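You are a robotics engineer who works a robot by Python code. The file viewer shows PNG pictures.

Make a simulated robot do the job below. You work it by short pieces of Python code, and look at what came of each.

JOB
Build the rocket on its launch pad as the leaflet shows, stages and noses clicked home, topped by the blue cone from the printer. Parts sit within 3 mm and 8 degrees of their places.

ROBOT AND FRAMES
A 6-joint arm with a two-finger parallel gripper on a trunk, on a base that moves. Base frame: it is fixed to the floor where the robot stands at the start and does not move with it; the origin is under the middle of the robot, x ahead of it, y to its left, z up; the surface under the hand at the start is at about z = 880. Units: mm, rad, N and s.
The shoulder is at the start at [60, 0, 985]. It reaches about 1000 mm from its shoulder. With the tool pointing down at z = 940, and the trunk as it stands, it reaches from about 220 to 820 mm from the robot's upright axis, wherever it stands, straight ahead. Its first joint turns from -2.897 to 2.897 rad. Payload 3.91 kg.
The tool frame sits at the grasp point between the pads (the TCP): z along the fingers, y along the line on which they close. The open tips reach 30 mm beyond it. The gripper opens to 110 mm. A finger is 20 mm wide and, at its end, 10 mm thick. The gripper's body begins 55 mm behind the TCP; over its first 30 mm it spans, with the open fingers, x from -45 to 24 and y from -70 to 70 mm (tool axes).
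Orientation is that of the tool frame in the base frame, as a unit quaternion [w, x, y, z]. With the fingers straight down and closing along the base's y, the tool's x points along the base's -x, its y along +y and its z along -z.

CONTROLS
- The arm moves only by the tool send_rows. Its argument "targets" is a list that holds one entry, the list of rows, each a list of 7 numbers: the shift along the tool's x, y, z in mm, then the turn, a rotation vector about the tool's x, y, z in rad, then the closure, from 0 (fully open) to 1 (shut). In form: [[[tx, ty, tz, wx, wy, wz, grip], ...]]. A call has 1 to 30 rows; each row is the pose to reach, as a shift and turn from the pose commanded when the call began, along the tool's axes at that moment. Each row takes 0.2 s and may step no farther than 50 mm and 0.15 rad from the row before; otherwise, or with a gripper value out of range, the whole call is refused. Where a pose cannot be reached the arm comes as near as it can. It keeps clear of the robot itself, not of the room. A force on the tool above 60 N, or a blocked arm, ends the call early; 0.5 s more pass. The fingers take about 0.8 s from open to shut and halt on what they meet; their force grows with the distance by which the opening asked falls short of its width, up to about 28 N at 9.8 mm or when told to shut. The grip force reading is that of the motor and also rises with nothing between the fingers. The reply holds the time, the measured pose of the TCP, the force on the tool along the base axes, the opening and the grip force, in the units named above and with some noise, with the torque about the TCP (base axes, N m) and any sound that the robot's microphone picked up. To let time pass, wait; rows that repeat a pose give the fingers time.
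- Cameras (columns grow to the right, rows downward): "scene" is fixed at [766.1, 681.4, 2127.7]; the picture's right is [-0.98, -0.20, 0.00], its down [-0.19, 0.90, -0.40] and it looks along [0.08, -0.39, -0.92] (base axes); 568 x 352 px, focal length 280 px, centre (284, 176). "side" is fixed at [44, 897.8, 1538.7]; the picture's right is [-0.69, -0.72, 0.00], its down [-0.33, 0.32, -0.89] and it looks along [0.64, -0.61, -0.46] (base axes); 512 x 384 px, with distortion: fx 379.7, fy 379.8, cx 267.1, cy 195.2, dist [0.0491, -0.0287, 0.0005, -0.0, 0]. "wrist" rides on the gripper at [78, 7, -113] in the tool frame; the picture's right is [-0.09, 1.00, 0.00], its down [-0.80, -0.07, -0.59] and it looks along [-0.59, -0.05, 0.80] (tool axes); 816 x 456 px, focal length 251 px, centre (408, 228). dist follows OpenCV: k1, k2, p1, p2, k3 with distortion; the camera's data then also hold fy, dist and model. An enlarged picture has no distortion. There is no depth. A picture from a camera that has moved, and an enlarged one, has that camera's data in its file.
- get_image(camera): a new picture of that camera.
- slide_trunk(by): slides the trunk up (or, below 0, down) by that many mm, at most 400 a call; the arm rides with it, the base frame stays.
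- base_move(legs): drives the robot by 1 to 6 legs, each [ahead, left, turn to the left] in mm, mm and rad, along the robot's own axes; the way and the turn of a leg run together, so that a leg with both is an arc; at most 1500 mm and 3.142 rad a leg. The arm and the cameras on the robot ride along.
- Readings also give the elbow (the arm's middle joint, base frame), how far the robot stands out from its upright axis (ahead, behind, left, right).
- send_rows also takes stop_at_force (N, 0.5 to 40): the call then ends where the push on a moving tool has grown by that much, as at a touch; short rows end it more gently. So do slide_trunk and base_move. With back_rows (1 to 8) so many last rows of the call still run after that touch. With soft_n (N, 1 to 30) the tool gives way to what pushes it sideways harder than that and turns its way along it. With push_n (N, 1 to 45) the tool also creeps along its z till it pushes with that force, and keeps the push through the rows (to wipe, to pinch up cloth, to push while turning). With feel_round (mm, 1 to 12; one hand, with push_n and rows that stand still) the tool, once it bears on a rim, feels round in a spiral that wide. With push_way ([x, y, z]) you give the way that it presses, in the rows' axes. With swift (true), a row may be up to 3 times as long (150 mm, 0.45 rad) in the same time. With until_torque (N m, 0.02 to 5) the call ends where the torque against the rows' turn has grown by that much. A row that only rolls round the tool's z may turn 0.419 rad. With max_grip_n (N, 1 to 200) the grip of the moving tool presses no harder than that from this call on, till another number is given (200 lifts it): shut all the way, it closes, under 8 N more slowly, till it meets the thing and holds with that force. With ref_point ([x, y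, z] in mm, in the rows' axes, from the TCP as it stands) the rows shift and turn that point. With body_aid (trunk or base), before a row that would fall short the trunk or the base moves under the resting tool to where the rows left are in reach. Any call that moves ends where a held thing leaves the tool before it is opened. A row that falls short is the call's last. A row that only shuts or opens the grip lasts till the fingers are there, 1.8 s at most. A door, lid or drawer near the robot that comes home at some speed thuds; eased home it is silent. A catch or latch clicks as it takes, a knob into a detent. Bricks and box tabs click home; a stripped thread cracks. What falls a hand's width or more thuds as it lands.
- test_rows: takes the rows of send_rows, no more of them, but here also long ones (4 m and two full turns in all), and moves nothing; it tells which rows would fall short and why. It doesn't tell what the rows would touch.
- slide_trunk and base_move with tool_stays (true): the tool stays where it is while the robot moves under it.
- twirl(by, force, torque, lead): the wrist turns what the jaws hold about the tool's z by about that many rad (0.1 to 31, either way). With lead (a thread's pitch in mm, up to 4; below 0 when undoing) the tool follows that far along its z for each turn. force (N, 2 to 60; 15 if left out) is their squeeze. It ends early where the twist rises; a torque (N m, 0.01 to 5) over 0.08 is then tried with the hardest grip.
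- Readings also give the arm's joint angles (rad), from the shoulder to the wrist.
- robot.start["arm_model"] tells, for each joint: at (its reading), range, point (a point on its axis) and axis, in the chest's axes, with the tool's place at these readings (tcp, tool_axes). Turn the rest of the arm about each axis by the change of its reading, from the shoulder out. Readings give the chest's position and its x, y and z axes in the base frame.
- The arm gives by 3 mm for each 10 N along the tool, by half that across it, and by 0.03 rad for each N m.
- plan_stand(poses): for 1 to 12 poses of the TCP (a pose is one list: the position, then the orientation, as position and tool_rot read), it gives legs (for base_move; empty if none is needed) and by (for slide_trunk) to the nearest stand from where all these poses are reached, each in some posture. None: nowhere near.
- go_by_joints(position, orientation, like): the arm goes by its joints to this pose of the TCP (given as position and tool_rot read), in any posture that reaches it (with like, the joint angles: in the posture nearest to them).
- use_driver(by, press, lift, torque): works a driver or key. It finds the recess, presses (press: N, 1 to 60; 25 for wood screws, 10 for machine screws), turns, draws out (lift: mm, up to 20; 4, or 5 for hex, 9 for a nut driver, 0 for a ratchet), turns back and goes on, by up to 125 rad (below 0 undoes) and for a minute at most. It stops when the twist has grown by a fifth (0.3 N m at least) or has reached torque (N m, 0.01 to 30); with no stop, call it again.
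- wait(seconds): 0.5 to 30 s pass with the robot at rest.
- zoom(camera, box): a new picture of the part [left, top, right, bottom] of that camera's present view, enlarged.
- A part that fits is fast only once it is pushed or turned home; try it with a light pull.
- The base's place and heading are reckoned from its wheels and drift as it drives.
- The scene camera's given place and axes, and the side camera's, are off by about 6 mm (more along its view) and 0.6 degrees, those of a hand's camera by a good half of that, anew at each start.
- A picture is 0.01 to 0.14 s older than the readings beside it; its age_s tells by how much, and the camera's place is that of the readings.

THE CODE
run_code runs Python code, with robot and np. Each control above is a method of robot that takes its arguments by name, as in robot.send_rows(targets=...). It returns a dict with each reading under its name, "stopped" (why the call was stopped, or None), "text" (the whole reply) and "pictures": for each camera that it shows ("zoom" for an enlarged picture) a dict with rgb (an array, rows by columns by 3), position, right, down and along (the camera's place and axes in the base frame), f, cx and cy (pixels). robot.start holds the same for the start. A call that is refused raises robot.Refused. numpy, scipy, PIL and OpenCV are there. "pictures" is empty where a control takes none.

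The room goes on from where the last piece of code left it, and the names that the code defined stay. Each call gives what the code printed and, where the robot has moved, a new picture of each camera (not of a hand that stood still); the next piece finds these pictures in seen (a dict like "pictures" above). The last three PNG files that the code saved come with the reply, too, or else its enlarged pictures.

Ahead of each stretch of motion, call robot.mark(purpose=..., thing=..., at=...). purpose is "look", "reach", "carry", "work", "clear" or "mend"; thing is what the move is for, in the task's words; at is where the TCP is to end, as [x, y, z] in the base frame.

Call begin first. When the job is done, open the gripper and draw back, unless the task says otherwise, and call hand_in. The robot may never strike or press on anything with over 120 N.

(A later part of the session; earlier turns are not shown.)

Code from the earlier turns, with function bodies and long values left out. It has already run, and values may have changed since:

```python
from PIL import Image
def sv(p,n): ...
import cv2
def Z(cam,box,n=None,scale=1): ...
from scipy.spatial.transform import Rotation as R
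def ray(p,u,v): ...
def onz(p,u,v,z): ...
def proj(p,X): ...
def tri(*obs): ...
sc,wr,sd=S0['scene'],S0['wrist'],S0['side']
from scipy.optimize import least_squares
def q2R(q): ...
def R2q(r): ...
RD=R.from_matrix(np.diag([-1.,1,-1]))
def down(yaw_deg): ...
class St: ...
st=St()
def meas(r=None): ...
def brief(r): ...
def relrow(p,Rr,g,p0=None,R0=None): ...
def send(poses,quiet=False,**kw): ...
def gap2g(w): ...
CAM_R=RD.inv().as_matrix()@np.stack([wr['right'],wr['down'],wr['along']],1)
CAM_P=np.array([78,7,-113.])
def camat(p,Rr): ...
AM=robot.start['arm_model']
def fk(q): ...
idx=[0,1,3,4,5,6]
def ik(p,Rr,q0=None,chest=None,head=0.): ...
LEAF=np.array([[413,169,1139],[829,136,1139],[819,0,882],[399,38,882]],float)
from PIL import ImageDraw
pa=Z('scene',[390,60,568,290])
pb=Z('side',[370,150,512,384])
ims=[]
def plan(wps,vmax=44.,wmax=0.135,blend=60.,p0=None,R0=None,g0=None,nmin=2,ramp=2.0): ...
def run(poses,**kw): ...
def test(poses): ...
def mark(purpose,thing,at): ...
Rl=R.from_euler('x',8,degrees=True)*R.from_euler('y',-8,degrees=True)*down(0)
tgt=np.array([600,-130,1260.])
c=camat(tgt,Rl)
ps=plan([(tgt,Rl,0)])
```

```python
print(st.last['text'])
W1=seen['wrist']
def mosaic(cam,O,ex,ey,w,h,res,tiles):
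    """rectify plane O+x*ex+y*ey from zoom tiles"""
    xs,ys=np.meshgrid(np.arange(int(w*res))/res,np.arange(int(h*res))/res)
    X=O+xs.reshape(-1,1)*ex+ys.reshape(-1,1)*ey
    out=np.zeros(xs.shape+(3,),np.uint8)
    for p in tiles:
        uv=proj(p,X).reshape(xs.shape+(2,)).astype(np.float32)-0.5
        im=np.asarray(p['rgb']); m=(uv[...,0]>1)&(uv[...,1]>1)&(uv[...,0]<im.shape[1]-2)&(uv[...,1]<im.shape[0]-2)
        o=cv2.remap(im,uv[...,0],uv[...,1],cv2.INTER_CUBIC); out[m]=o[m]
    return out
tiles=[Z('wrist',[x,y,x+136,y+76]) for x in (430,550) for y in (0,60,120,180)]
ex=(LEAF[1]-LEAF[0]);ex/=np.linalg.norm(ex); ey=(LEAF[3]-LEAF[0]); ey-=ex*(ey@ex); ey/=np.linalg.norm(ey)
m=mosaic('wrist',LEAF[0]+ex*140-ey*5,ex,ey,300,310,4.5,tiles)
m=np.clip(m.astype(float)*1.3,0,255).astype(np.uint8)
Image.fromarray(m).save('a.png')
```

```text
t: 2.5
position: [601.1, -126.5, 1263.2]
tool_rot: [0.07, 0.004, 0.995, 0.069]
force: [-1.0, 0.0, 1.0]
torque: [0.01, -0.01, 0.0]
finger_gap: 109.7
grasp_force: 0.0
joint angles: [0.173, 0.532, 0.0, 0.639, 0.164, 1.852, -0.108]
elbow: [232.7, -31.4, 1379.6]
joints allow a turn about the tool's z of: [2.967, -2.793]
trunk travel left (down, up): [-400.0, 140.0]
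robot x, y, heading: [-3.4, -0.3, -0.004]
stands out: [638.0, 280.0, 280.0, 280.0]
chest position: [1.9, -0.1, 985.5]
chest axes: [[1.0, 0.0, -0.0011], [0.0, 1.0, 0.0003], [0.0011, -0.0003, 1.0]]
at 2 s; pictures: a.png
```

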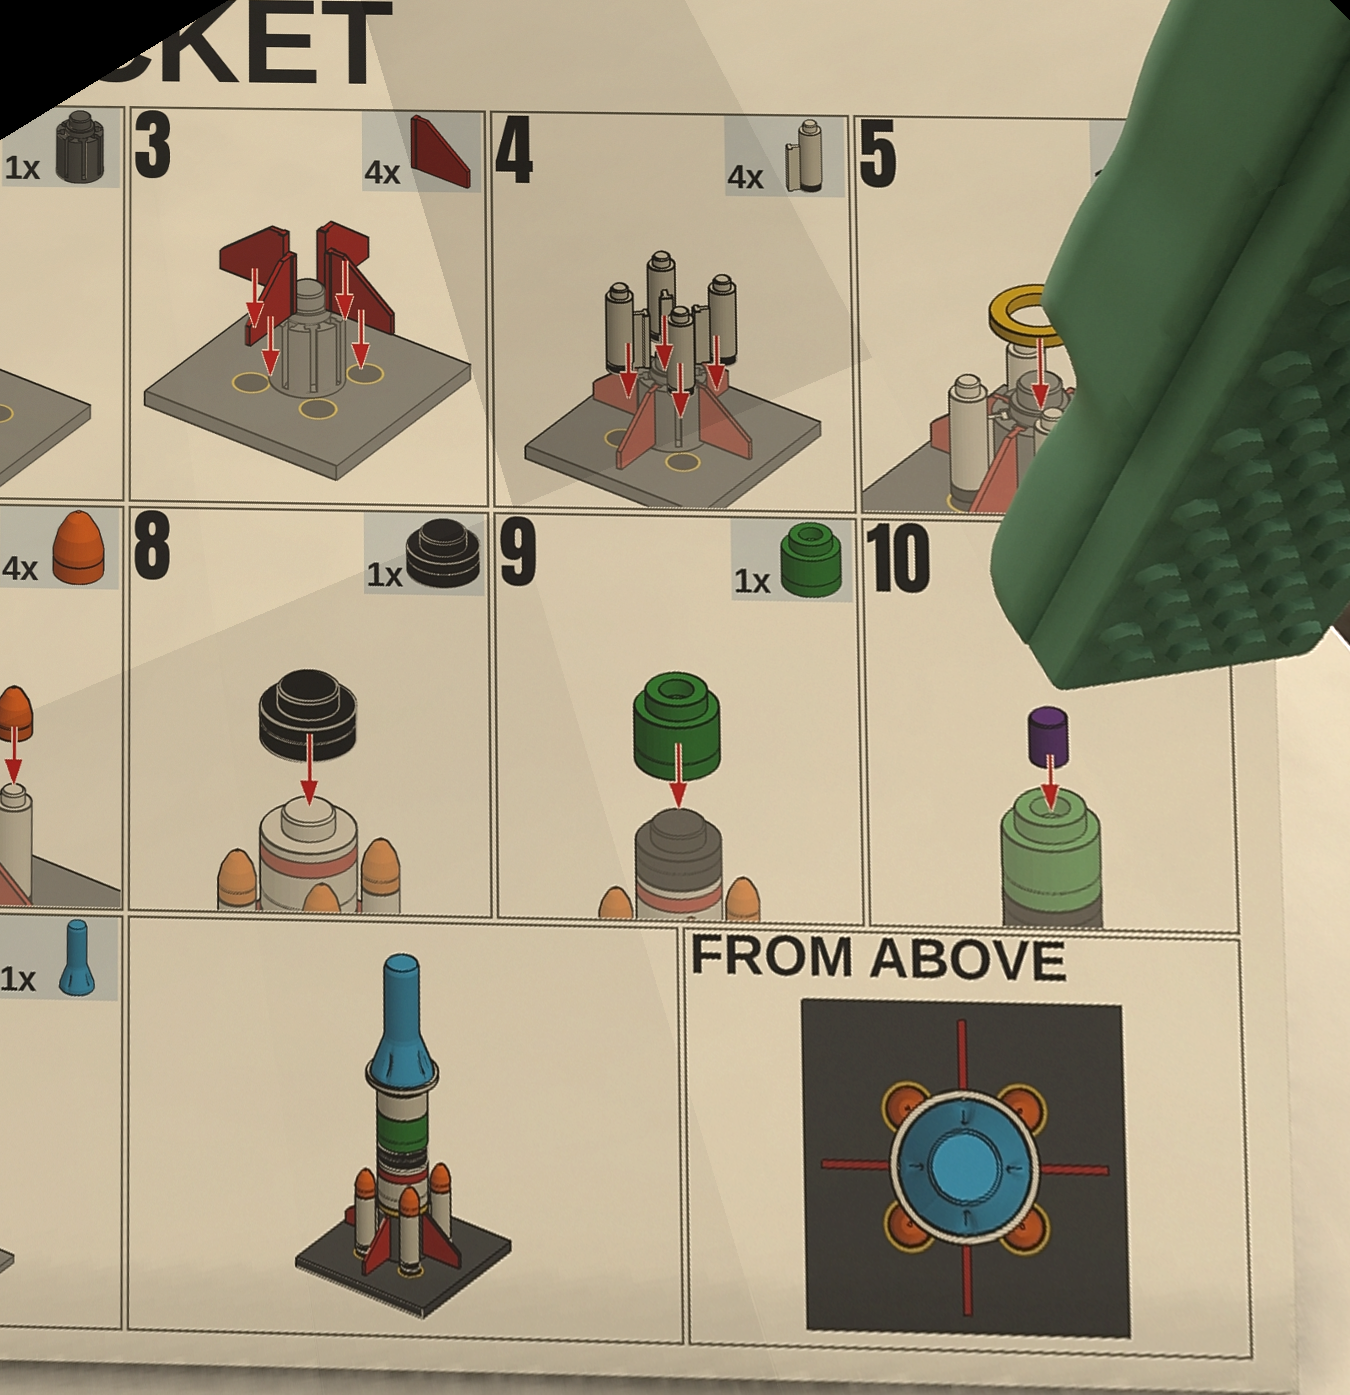

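```python
m=mosaic('wrist',LEAF[0]+ex*140+ey*15,ex,ey,240,100,7,tiles)
m=np.clip(m.astype(float)*1.4,0,255).astype(np.uint8)
Image.fromarray(m).save('a.png')
Z('side',[155,218,245,290],'b.png',2.5)
Z('scene',[255,198,335,262],'c.png',2.5)
```

```text
at 2 s; pictures: a.png, b.png, c.png
```

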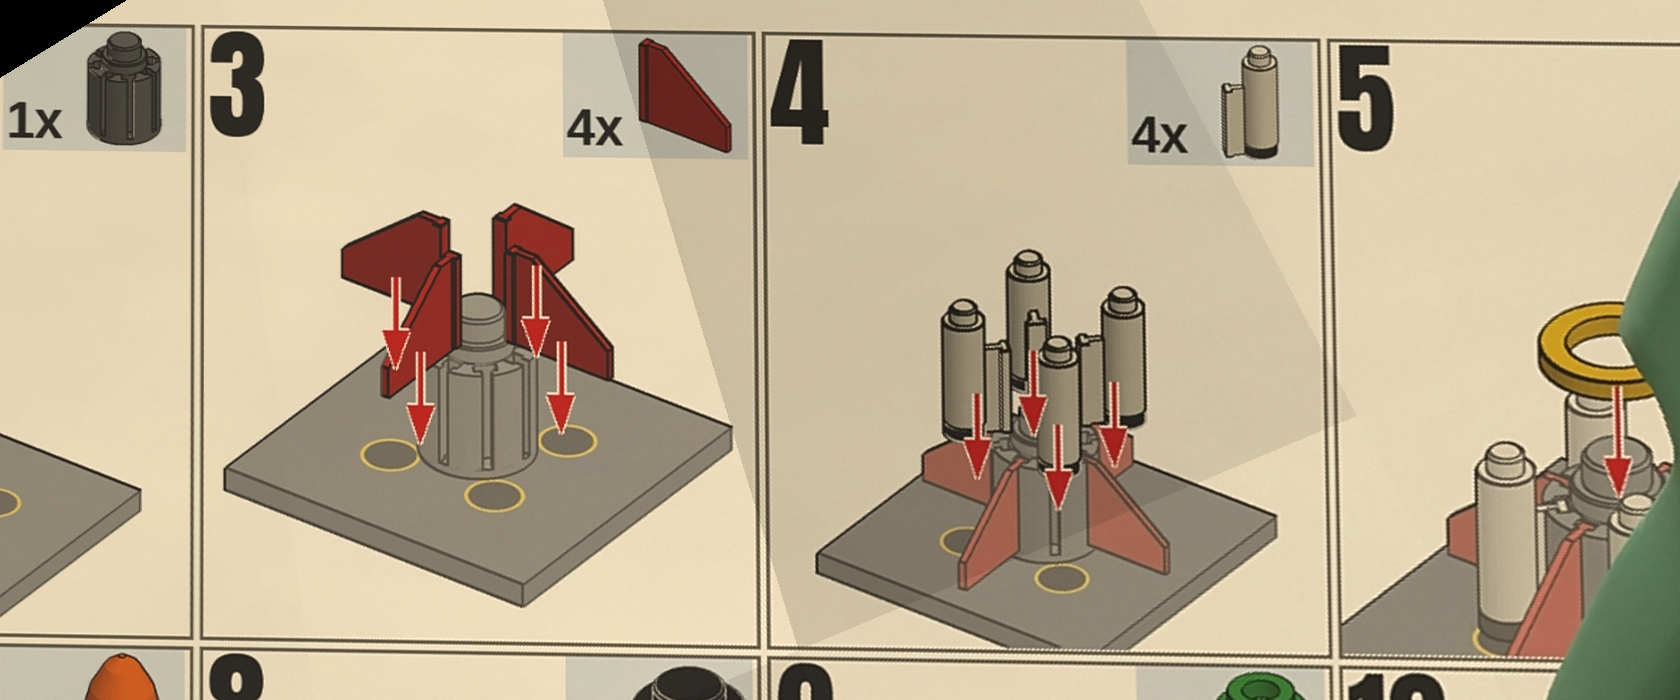

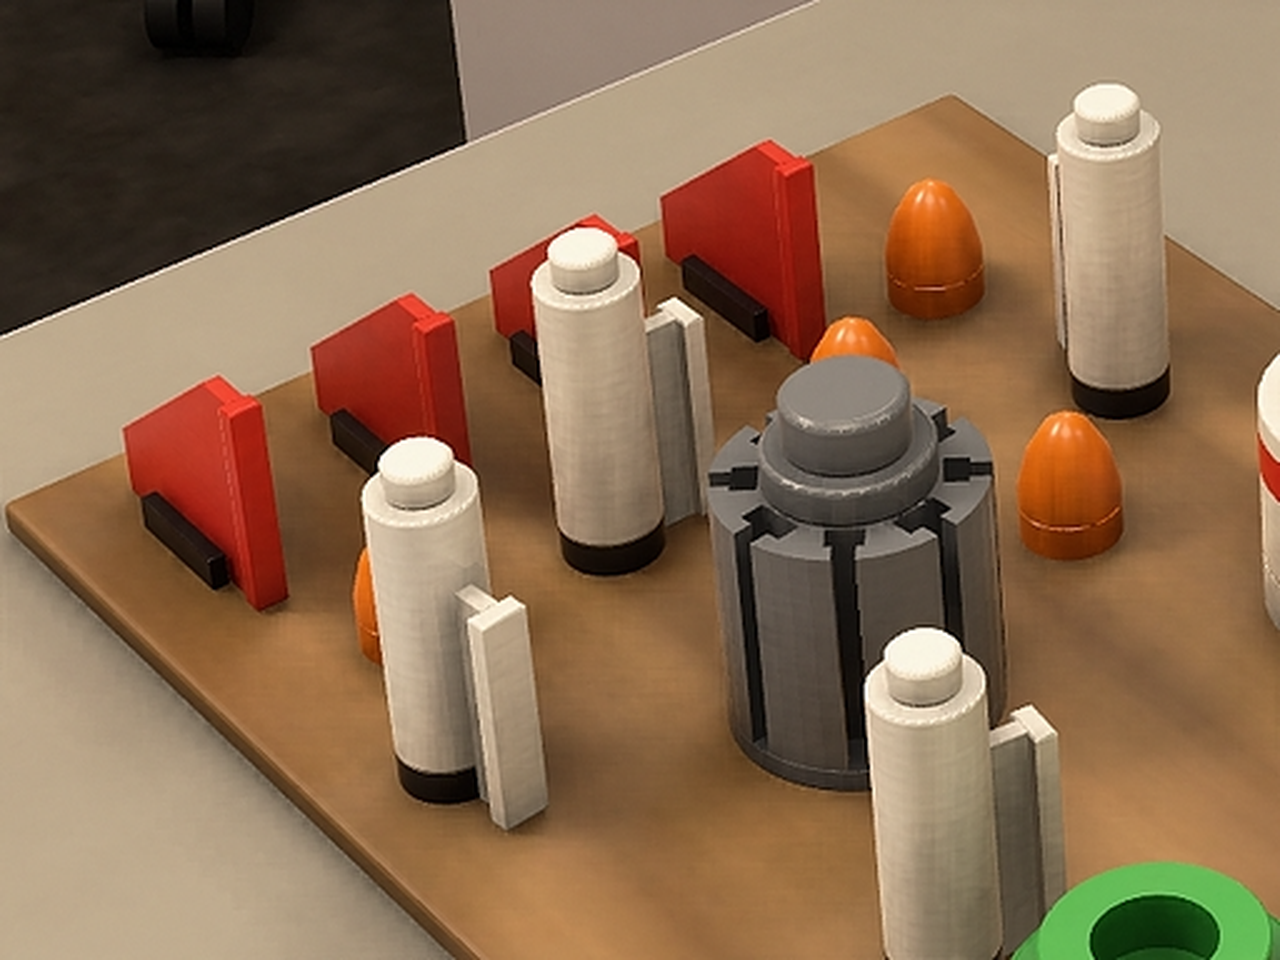

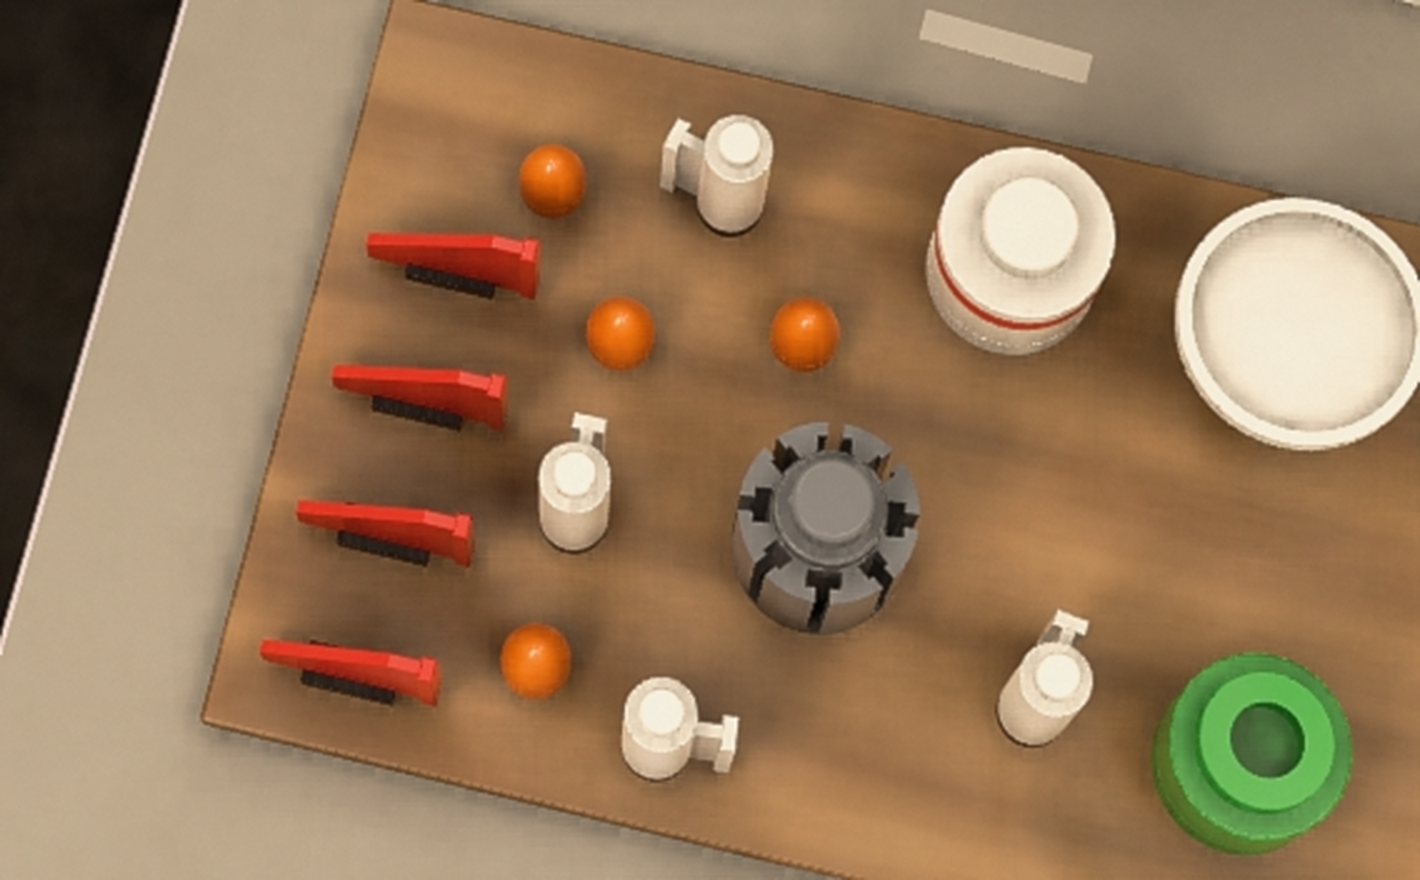

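```python
for uv in [(523,260),(527,280),(490,140)]:
    print(uv,[onz(sc,*uv,z) for z in (0,200,500,800)])
ps_=Z('scene',[400,176,568,352],'a.png',2)
pS=Z('side',[155,218,245,290]); pC=Z('scene',[255,198,335,262])
def T2(a,b): return tri((pS,a[0]/2.5,a[1]/2.5),(pC,b[0]/2.5,b[1]/2.5))
print('core top',T2((843,392),(832,497)))
for a,b in [((1106,102),(738,142)),((583,245),(574,474)),((416,456),(661,709)),((923,648),(1058,676))]: print('booster',T2(a,b))
for a,b in [((796,163),(530,247)),((432,320),(463,521)),((240,404),(428,665))]: print('fin rail top',T2(a,b))
for a,b in [((662,200),(370,240)),((312,348),(300,508)),((124,430),(265,648))]: print('fin tip top',T2(a,b))
print('tray corner',T2((8,508),(203,718)))
```

```text
(523, 260) [array([-896.1,   73.8,    0. ]), array([-739.8,  130.9,  200. ]), array([-505.5,  216.6,  500. ]), array([-271.1,  302.2,  800. ])]
(527, 280) [array([-905.9,  212.2,    0. ]), array([-748.7,  256.3,  200. ]), array([-513. ,  322.5,  500. ]), array([-277.2,  388.6,  800. ])]
(490, 140) [array([-746.3, -933. ,    0. ]), array([-604.1, -781.3,  200. ]), array([-390.9, -553.6,  500. ]), array([-177.6, -326. ,  800. ])]
core top (array([735. , 423.7, 954.9]), [1.0, 1.0])
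booster (array([783.3, 318. , 954.3]), [0.0, 0.0])
booster (array([813. , 432.4, 955.8]), [0.3, 0.3])
booster (array([773.9, 496.7, 955.7]), [1.2, 1.2])
booster (array([659.4, 462.6, 955.4]), [0.6, 0.6])
fin rail top (array([842.5, 358.5, 929.4]), [0.5, 0.5])
fin rail top (array([845.4, 449.4, 929.7]), [1.7, 1.7])
fin rail top (array([846.5, 494.6, 929.9]), [1.7, 1.7])
fin tip top (array([897.2, 358.2, 894.1]), [1.4, 1.4])
fin tip top (array([899.5, 449.3, 895.5]), [1.7, 1.7])
fin tip top (array([900.3, 494.8, 895.8]), [2.1, 2.1])
tray corner (array([916.2, 516.8, 877.7]), [1.6, 1.6])
at 2 s; pictures: a.png
```

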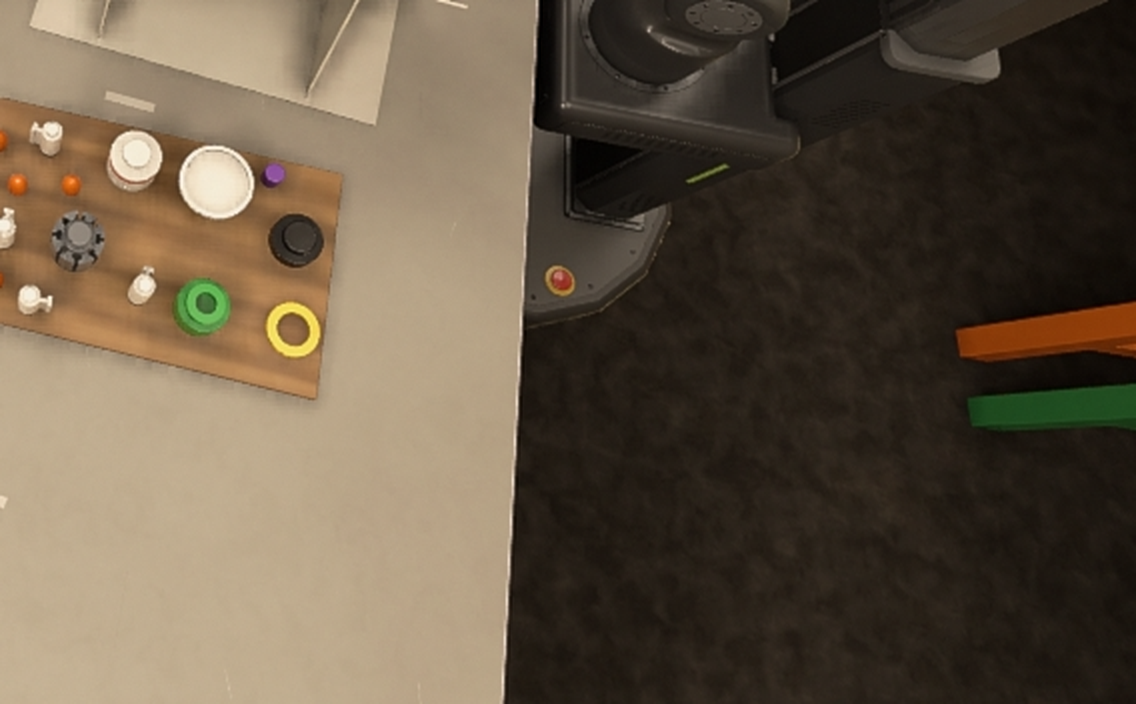

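```python
mark('reach','grey core stage',[632,258,1393])
r=robot.slide_trunk(by=130); st.last=r; brief(r)
r=robot.base_move(legs=[[30,385,0]]); st.last=r; print(r['text'])
st.p,st.R=meas(r)
```

```text
t 4.7 p [ 601.5 -127.6 1392.3] rpy [7.89, -7.98, -1.01] F [-0.5, 0.2, 0.3] T [-0.01, -0.02, 0.0] gap 109.7 gf 0.1 | stop: None []
t: 7.4
position: [629.3, 256.7, 1393.7]
tool_rot: [0.07, 0.003, 0.995, 0.069]
force: [-0.7, 0.5, 0.2]
torque: [0.01, 0.0, 0.01]
finger_gap: 109.7
grasp_force: 0.1
joint angles: [0.173, 0.532, 0.0, 0.639, 0.164, 1.852, -0.11]
elbow: [263.5, 352.9, 1510.9]
trunk travel left (down, up): [-529.0, 11.0]
robot x, y, heading: [26.3, 384.0, 0.0]
stands out: [638.0, 280.0, 280.0, 280.0]
chest position: [29.0, 382.2, 1113.7]
chest axes: [[1.0, 0.0025, -0.0011], [-0.0025, 1.0, 0.0003], [0.0011, -0.0003, 1.0]]
at 7 s; pictures: scene, wrist, side
```

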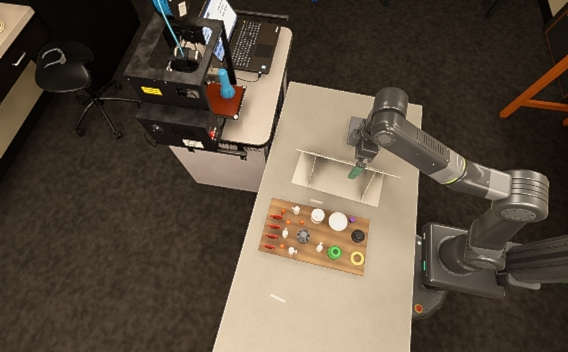

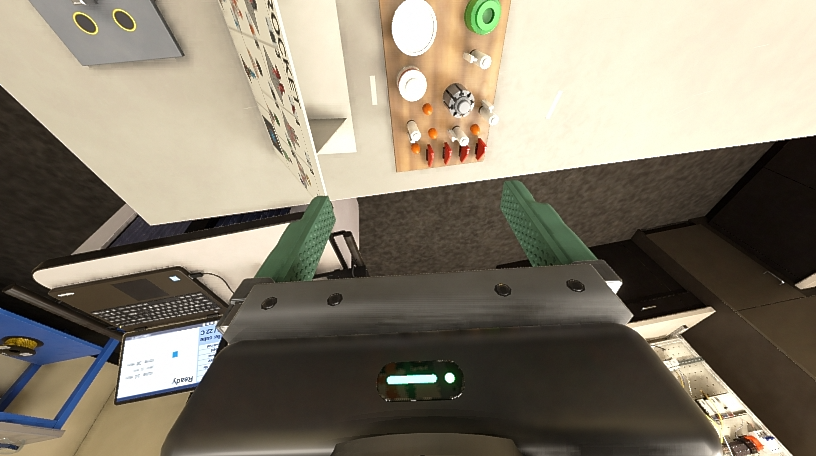

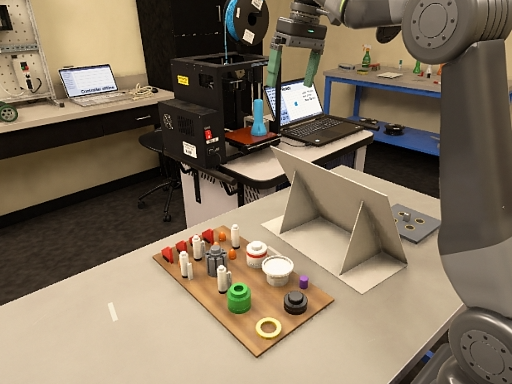

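```python
import time
def hi(cam,box,k=6):
    """mosaic of zooms at k times over box; returns a camera dict"""
    W,H={'wrist':(816,456),'side':(512,384),'scene':(568,352)}[cam]
    base=robot.get_image(camera=cam)['pictures'][cam]
    w,h=W/k,H/k
    x0,y0,x1,y1=[int(v) for v in (max(0,box[0]),max(0,box[1]),min(W,box[2]),min(H,box[3]))]
    out=np.zeros(((y1-y0)*k,(x1-x0)*k,3),np.uint8)
    F=base['f']*k; cx=(base['cx']-x0)*k; cy=(base['cy']-y0)*k
    nx=max(1,int(np.ceil((x1-x0)/(w-4)))); ny=max(1,int(np.ceil((y1-y0)/(h-4))))
    P=[];M=[]
    for i in range(nx):
        for j in range(ny):
            l=min(max(0,x0-2+i*(w-4)),W-w); t=min(max(0,y0-2+j*(h-4)),H-h)
            p=robot.zoom(camera=cam,box=[int(l),int(t),int(l+w),int(t+h)])['pictures']['zoom']
            s=p['f']/F
            A=np.array([[s,0,p['cx']-.5-s*(cx-.5)],[0,s,p['cy']-.5-s*(cy-.5)]])
            im=np.asarray(p['rgb'])
            o=cv2.warpAffine(im,A,out.shape[1::-1],flags=cv2.INTER_CUBIC|cv2.WARP_INVERSE_MAP,borderMode=cv2.BORDER_REPLICATE)
            m=cv2.warpAffine(np.ones(im.shape[:2],np.uint8),A,out.shape[1::-1],flags=cv2.INTER_NEAREST|cv2.WARP_INVERSE_MAP)>0
            out[m]=o[m]; P.append(p['position']); M.append(np.stack([p['right'],p['down'],p['along']],1))
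    Mm=R.from_matrix(np.array(M)).mean().as_matrix()
    return dict(rgb=out,position=np.mean(P,0),right=Mm[:,0],down=Mm[:,1],along=Mm[:,2],f=F,cx=cx,cy=cy,P=np.array(P),M=np.array(M),cam=cam,read=st.last)
V={}
t=time.time()
V['t1']=hi('wrist',[370,0,520,180]); V['p1']=hi('wrist',[30,0,190,72]); print(time.time()-t)
print(V['t1']['P'],V['p1']['P']); print(np.round(V['t1']['M'][:,:,2],4).tolist())
sv(V['t1'],'a.png'); sv(V['p1'],'b.png')
```

```text
10.319766998291016
[[ 536.5  250.3 1494.8]
 [ 536.5  250.3 1494.8]
 [ 536.5  250.3 1494.8]
 [ 536.5  250.3 1494.8]
 [ 536.5  250.3 1494.8]
 [ 536.5  250.3 1494.8]] [[ 536.5  250.3 1494.8]
 [ 536.5  250.3 1494.8]]
[[0.6987, 0.0497, -0.7137], [0.6987, 0.0497, -0.7137], [0.6987, 0.0497, -0.7137], [0.6987, 0.0497, -0.7137], [0.6987, 0.0497, -0.7137], [0.6987, 0.0497, -0.7137]]
at 7 s; pictures: a.png, b.png
```

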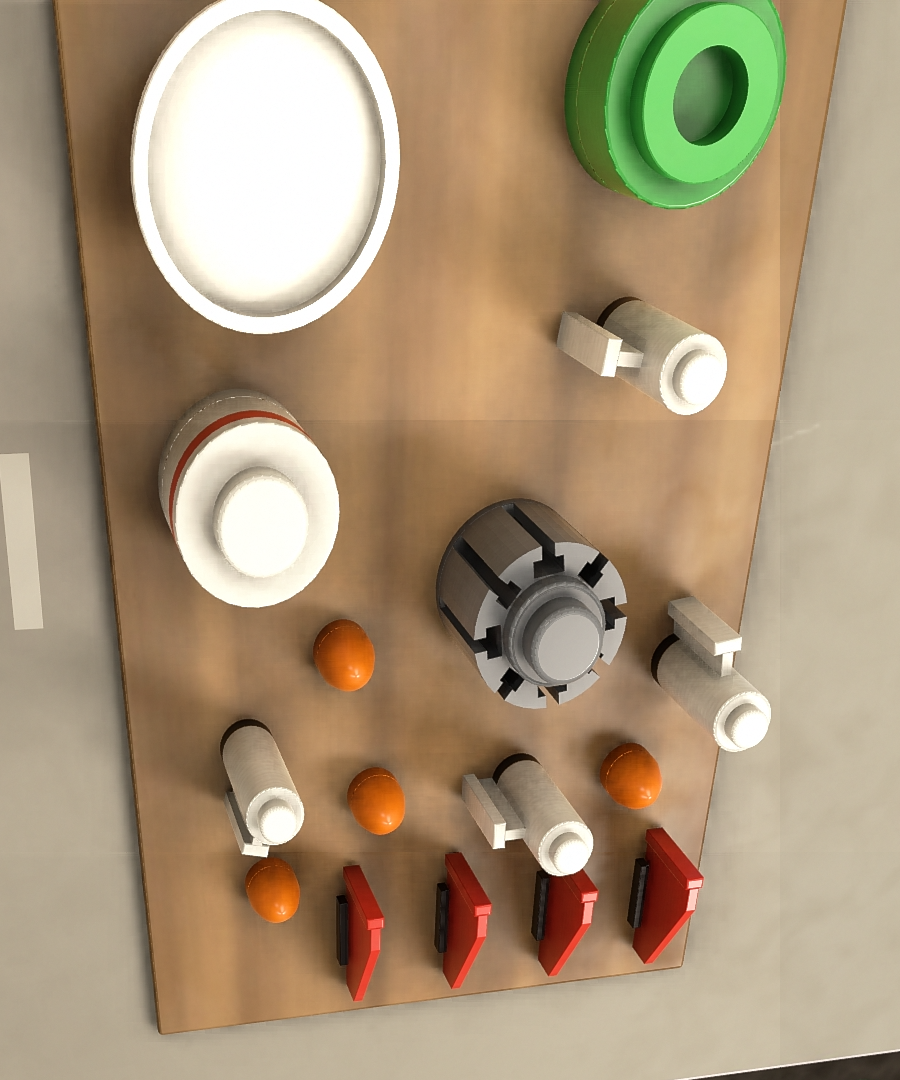

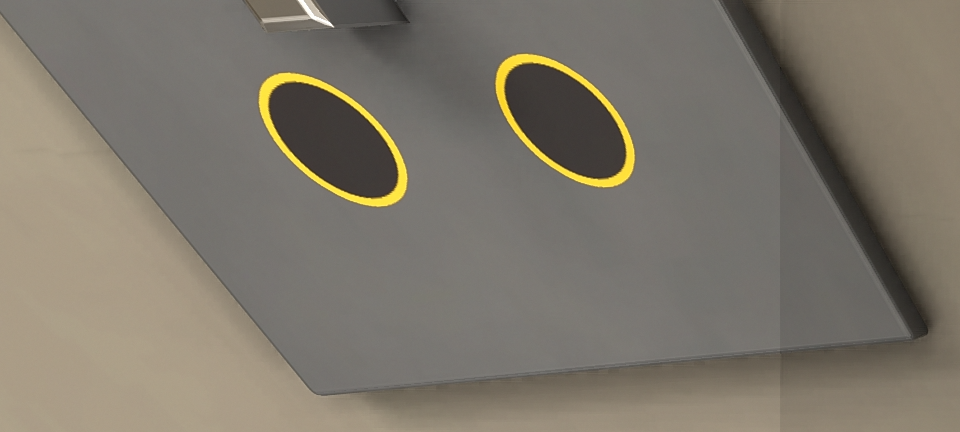

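```python
def ortho(p,c,z,half,res=8,grid=None):
    """top view at height z: up=+x, left=+y"""
    if np.isscalar(half): half=(half,half)
    n=(int(2*half[0]*res),int(2*half[1]*res))
    a=(np.arange(n[0])+.5)/res-half[0]; b=(np.arange(n[1])+.5)/res-half[1]
    X=np.stack([c[0]-a[:,None]+0*b[None,:],c[1]-b[None,:]+0*a[:,None],np.full(n,float(z))],-1)
    uv=proj(p,X.reshape(-1,3)).reshape(n+(2,)).astype(np.float32)-.5
    return cv2.remap(np.asarray(p['rgb']),uv[...,0],uv[...,1],cv2.INTER_CUBIC)
t1=V['t1']
for n,uv,z in [('core top',(563,645),963),('b1',(697,380),963),('b2',(745,727),963),('b3',(570,852),963),('b4',(280,822),963),('white',(262,525),945),('n1',(347,662),910),('n2',(380,808),910),('n3',(636,783),910),('n4',(276,897),910),('corner',(161,1032),886),('corner',(682,966),886)]:
    print(n,onz(t1,*uv,z))
for uv in [(549,565),(614,613),(492,640),(553,692),(592,574),(508,594),(508,686),(597,665)]: print(onz(t1,*uv,941))
print(tri((t1,563,645),(pS,843/2.5,392/2.5),(pC,832/2.5,497/2.5)))
print('pad',[onz(V['p1'],*uv,892) for uv in [(332,139),(565,120),(316,394),(915,338)]])
Image.fromarray(ortho(t1,(735,420),941,45,10)).save('a.png')
```

```text
core top [734.5 433.3 963. ]
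b1 [659.4 471.2 963. ]
b2 [773.1 505.4 963. ]
b3 [812.1 441.9 963. ]
b4 [783.2 329.7 963. ]
white [688.6 332.4 945. ]
n1 [749.1 367.  910. ]
n2 [808.1 379.  910. ]
n3 [813.5 487.  910. ]
n4 [839.9 334.  910. ]
corner [910.5 279.7 886. ]
corner [918.1 529.4 886. ]
[714.8 433.7 941. ]
[734.  459.1 941. ]
[737.4 414.1 941. ]
[759.  438.3 941. ]
[719.8 449.7 941. ]
[722.5 419.3 941. ]
[754.5 420.9 941. ]
[751.5 454.4 941. ]
(array([733.1, 428.5, 961.7]), [5.1, 4.0, 4.4])
pad [array([ 541.7, -196.1,  892. ]), array([ 543.3, -136.3,  892. ]), array([ 595.5, -251. ,  892. ]), array([599.9, -81.5, 892. ])]
at 7 s; pictures: a.png
```

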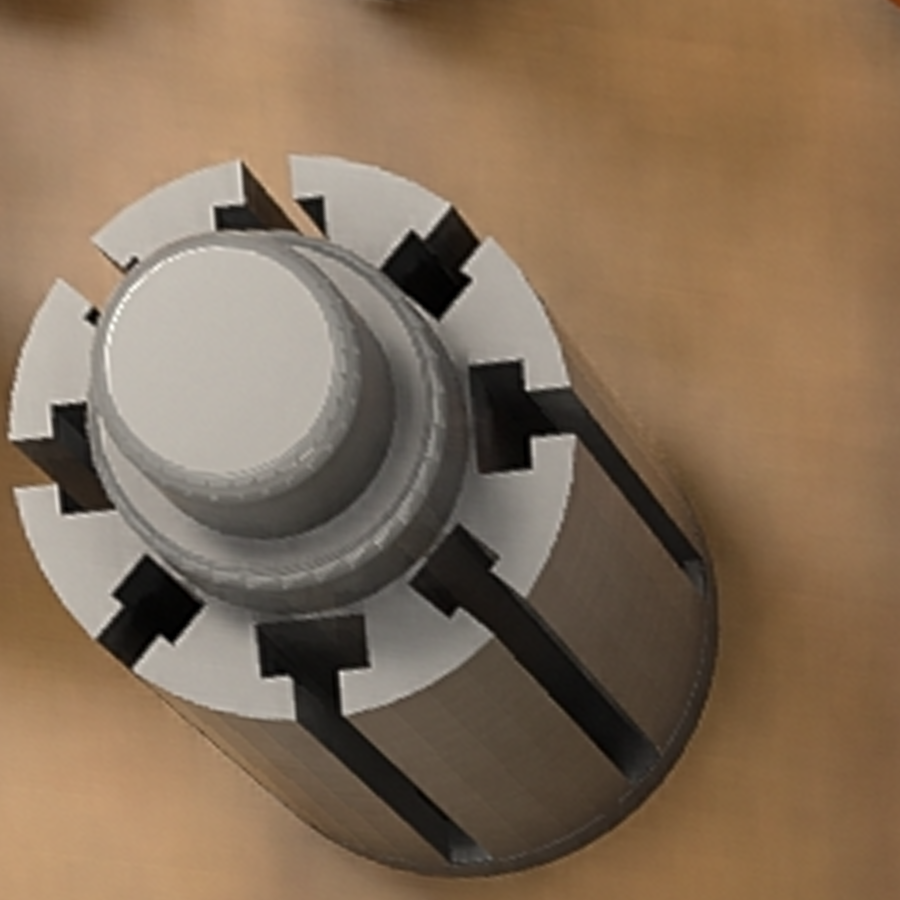

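```python
tgt=np.array([736.5,435.7,1030.]); Rg=down(5.4)
ps=plan([([730,425,1130],Rg,gap2g(80)),(tgt,Rg,gap2g(80))],blend=120); print(len(ps)); test(ps)
mark('reach','grey core stage',[736.5,435.7,941]); r=run(ps); print(r['text'])
V['t2']=hi('wrist',[200,0,610,280],4); sv(V['t2'],'a.png')
```

```text
12
every row is in reach
t 10.2 p [ 735.9  436.8 1027.8] rpy [0.13, 0.22, 5.5] F [1.0, 0.3, -0.8] T [-0.03, 0.0, 0.01] gap 79.6 gf 0.1 | stop: None ["joints allow a turn about the tool's z of: [2.793, -2.967]"]
t: 10.2
position: [735.9, 436.8, 1027.8]
tool_rot: [-0.002, -0.048, 0.999, 0.001]
force: [1.0, 0.3, -0.8]
torque: [-0.03, 0.0, 0.01]
finger_gap: 79.6
grasp_force: 0.1
joint angles: [-0.18, 0.958, 0.0, 0.953, 0.003, 1.23, 0.087]
elbow: [404.8, 445.3, 1404.6]
joints allow a turn about the tool's z of: [2.793, -2.967]
trunk travel left (down, up): [-529.0, 11.0]
robot x, y, heading: [26.2, 384.1, 0.0]
stands out: [755.0, 280.0, 280.0, 280.0]
chest position: [30.3, 383.9, 1115.1]
chest axes: [[1.0, 0.0025, -0.0019], [-0.0025, 1.0, -0.0004], [0.0019, 0.0004, 1.0]]
at 10 s; pictures: scene, wrist, side, a.png
```

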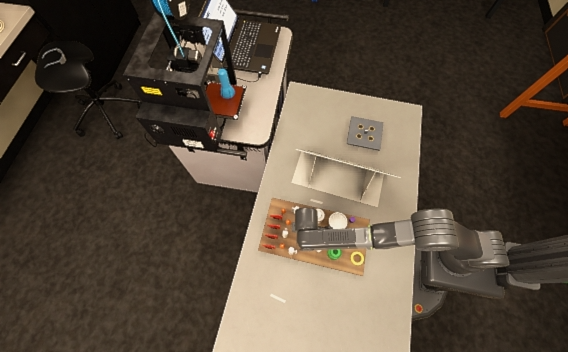

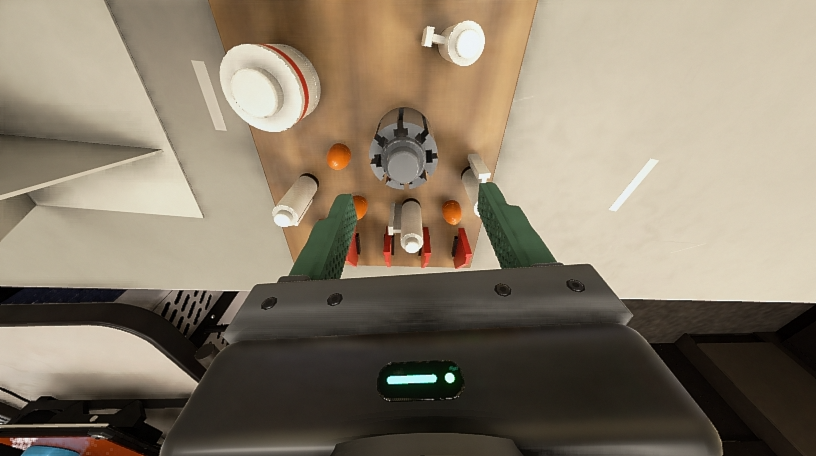

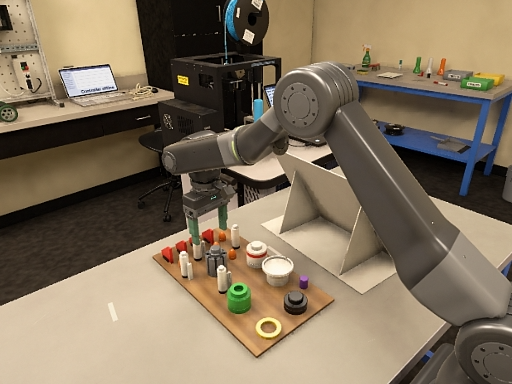

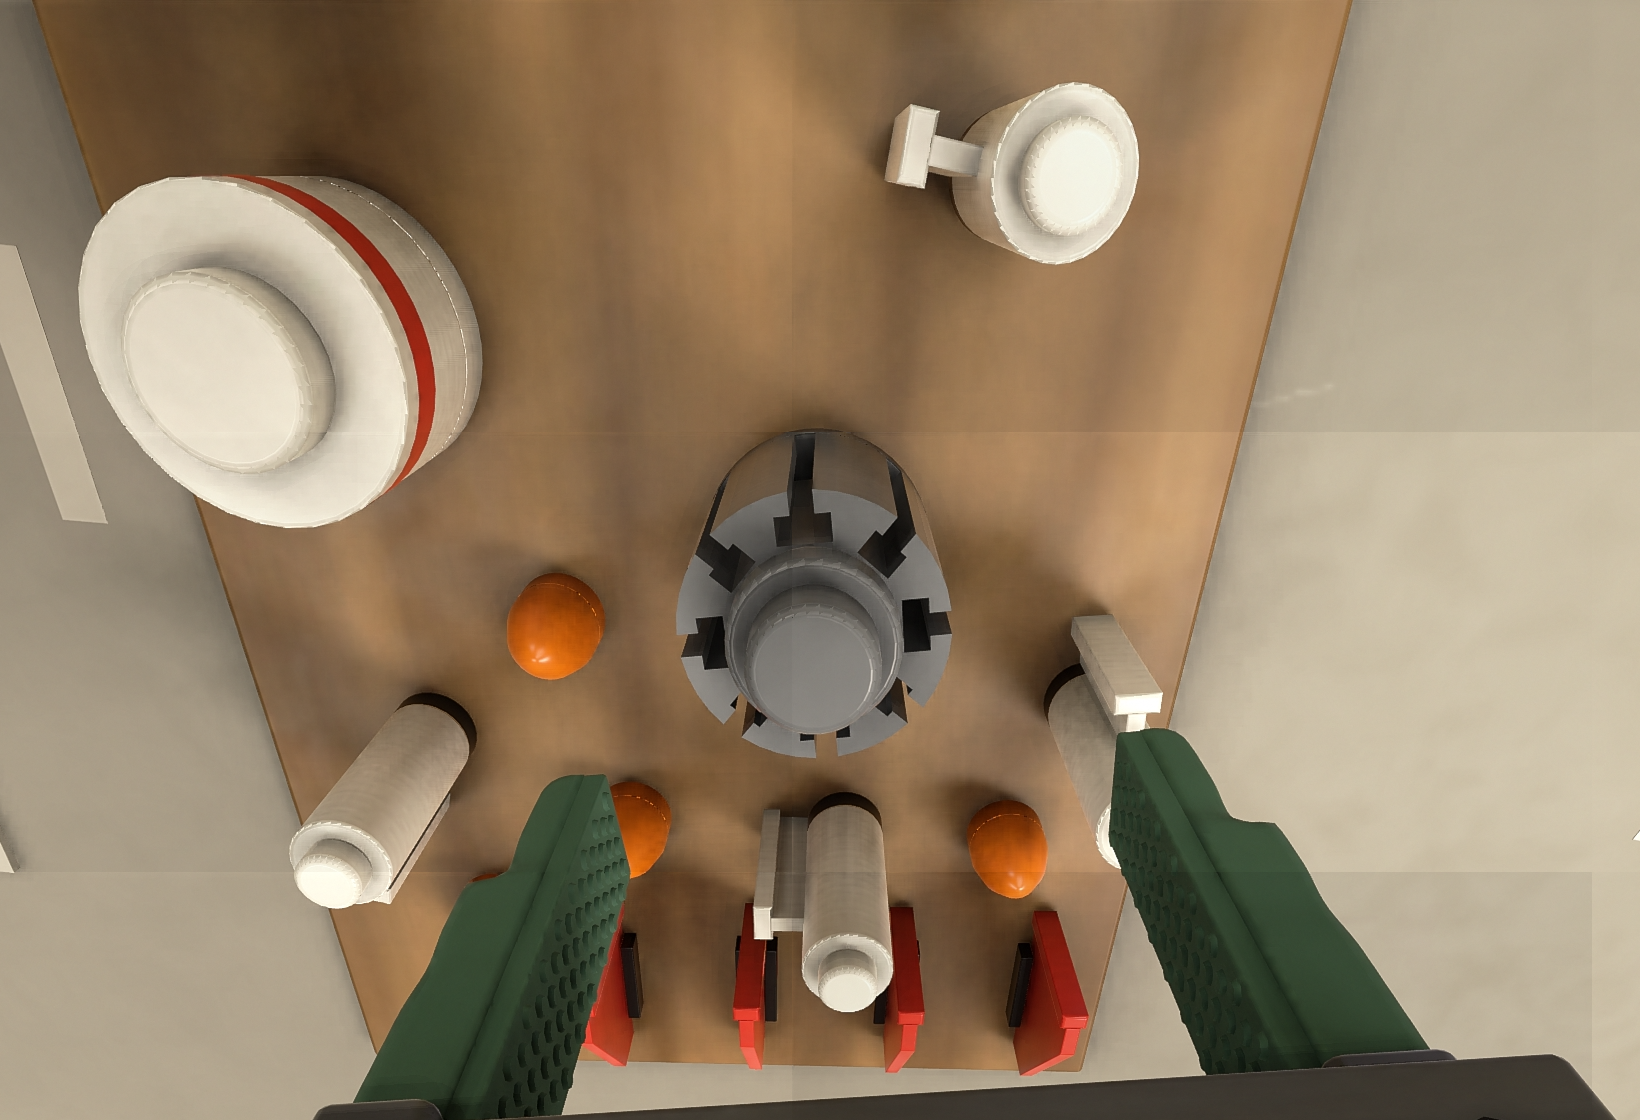

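```python
t2=V['t2']
# precise nominal mount from many readings
def toolcam(p,CP=None,CR=None):
    CP=CAM_P if CP is None else CP; CR=CAM_R if CR is None else CR
    d=dict(p); d.update(position=CP,right=CR[:,0],down=CR[:,1],along=CR[:,2]); return d
for v in [dict(wr,read=robot.start),V['t1'],V['t2']]:
    p,Rm=meas(v['read']); print(np.round(Rm.inv().apply(v['position']-p),2).tolist(),np.round(Rm.inv().as_matrix()@np.stack([v['right'],v['down'],v['along']],1),4).T.tolist())
g=79.6/2
print(proj(toolcam(t2),[[10,-g,30],[-10,-g,30],[10,g,30],[-10,g,30]]))
for r in [robot.start]+st.log+[V['t1']['read']]:
    a,b,_=fk(r['joint angles']); A=np.array(r['chest axes']).T; print(np.array(r['position']),np.array(r['chest position'])+A@a-np.array(r['position']))
print('core top',tri((t1,563,645),(t2,813,672)))
print('corner',tri((t1,682,966),(t2,1081,1072)))
print('b1',tri((t1,698,380),(t2,1074,177)))
print('b3',tri((t1,571,853),(t2,847,989)))
print('b4',tri((t1,280,823),(t2,326,882)))
print('white',tri((t1,262,525),(t2,216,372)))
V['t2c']=hi('wrist',[340,98,476,192],6)
Image.fromarray(ortho(V['t2c'],(736.5,435.7),941,40,12)).save('a.png')
im=Image.fromarray(t2['rgb']); a=im.crop((500,740,700,940)).resize((800,800),Image.LANCZOS); b=im.crop((1050,700,1250,900)).resize((800,800),Image.LANCZOS)
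Image.fromarray(np.clip(np.hstack([a,b])*1.6,0,255).astype(np.uint8)).save('b.png')
```

```text
[77.88, 7.3, -111.86] [[-0.0884, 0.9961, -0.0009], [-0.8027, -0.0718, -0.592], [-0.5897, -0.0516, 0.806]]
[77.74, 7.93, -112.99] [[-0.0868, 0.9962, 0.0001], [-0.8013, -0.0698, -0.5942], [-0.5919, -0.0517, 0.8044]]
[77.76, 6.89, -112.48] [[-0.0889, 0.996, -0.0005], [-0.7994, -0.0717, -0.5965], [-0.5941, -0.0527, 0.8026]]
[[ 572.6  740. ]
 [ 601.2  846.9]
 [1083.7  698.1]
 [1076.5  810.6]]
[ 393.1 -192.9 1268.8] [-0.1  0.5  0.3]
[ 601.1 -126.5 1263.2] [ 0.4 -0.1  1. ]
[ 735.9  436.8 1027.8] [0.6 1.3 2. ]
[ 629.3  256.7 1393.7] [-0.4  0.5 -1.3]
core top (array([734.3, 433.4, 962.3]), [0.5, 0.5])
corner (array([918.2, 528.8, 885.1]), [1.0, 1.0])
b1 (array([658.6, 470.3, 966.1]), [0.1, 0.1])
b3 (array([811.4, 441.4, 963.9]), [0.7, 0.7])
b4 (array([782.1, 329.2, 964.1]), [0.9, 0.9])
white (array([686.9, 331.9, 948.9]), [0.6, 0.6])
at 10 s; pictures: a.png, b.png
```

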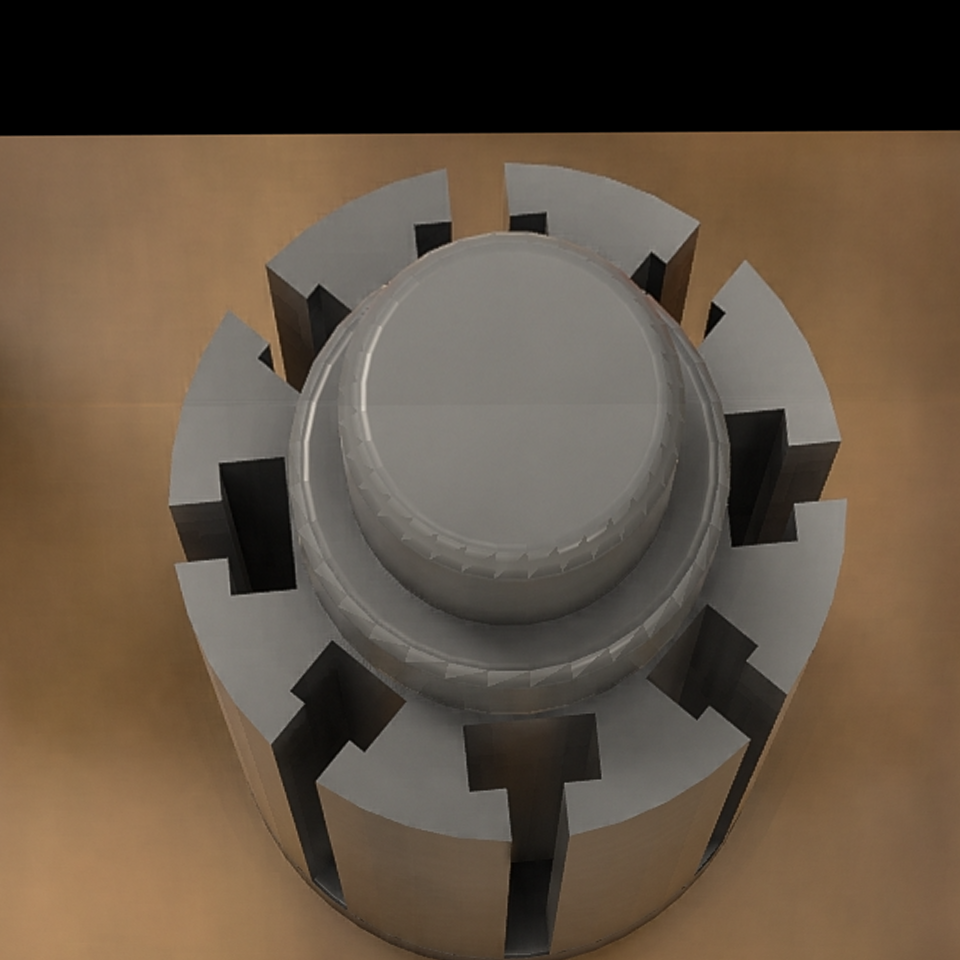

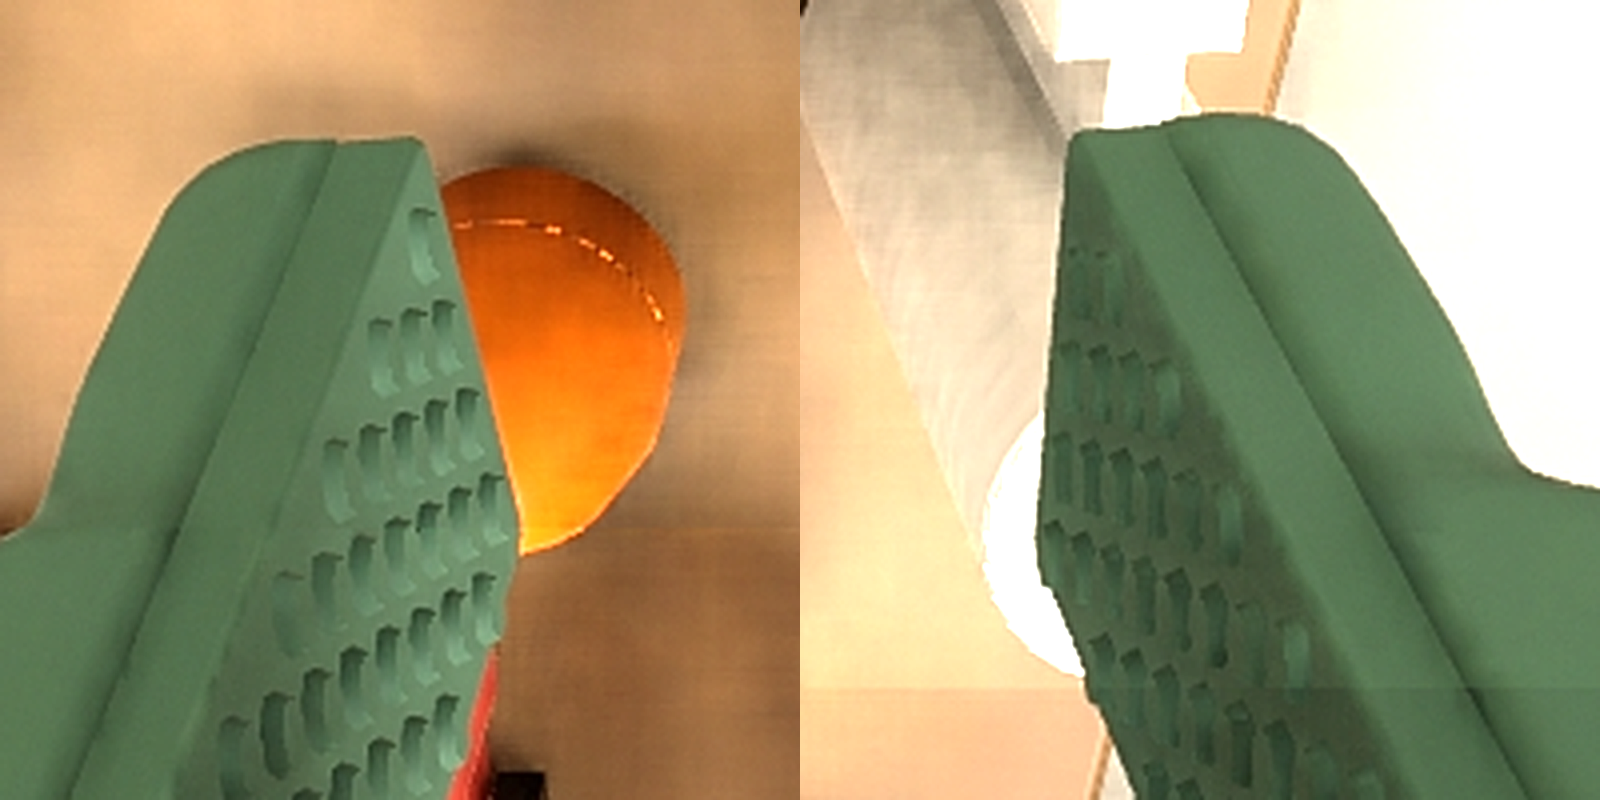

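```python
V['f80']=hi('wrist',[215,170,640,345],6)
im=V['f80']['rgb']; g_=np.clip((im/255.)**0.6*1.3*255,0,255).astype(np.uint8)
Image.fromarray(g_[:, :1275]).save('a.png'); Image.fromarray(g_[:,1275:]).save('b.png')
for v in [dict(wr,read=robot.start),dict(W1,read=st.log[0]),V['t1'],V['t2']]:
    r=v['read']; a,b,_=fk(r['joint angles']); A=np.array(r['chest axes']).T
    Rf=R.from_matrix(A)*b; pf=np.array(r['chest position'])+A@a
    M=np.stack([v['right'],v['down'],v['along']],1)
    print(np.round(Rf.inv().apply(v['position']-pf),2).tolist(),np.round((Rf.inv()*R.from_matrix(M)*R.from_matrix(CAM_R).inv()).as_rotvec(),4).tolist())
```

```text
[78.04, 6.81, -111.41] [0.0001, -0.0004, -0.0002]
[78.11, 5.66, -111.81] [0.0014, -0.0026, -0.002]
[77.4, 7.4, -114.14] [-0.0005, -0.0029, -0.0013]
[78.22, 5.53, -110.66] [0.001, -0.0009, -0.0012]
at 10 s; pictures: a.png, b.png
```

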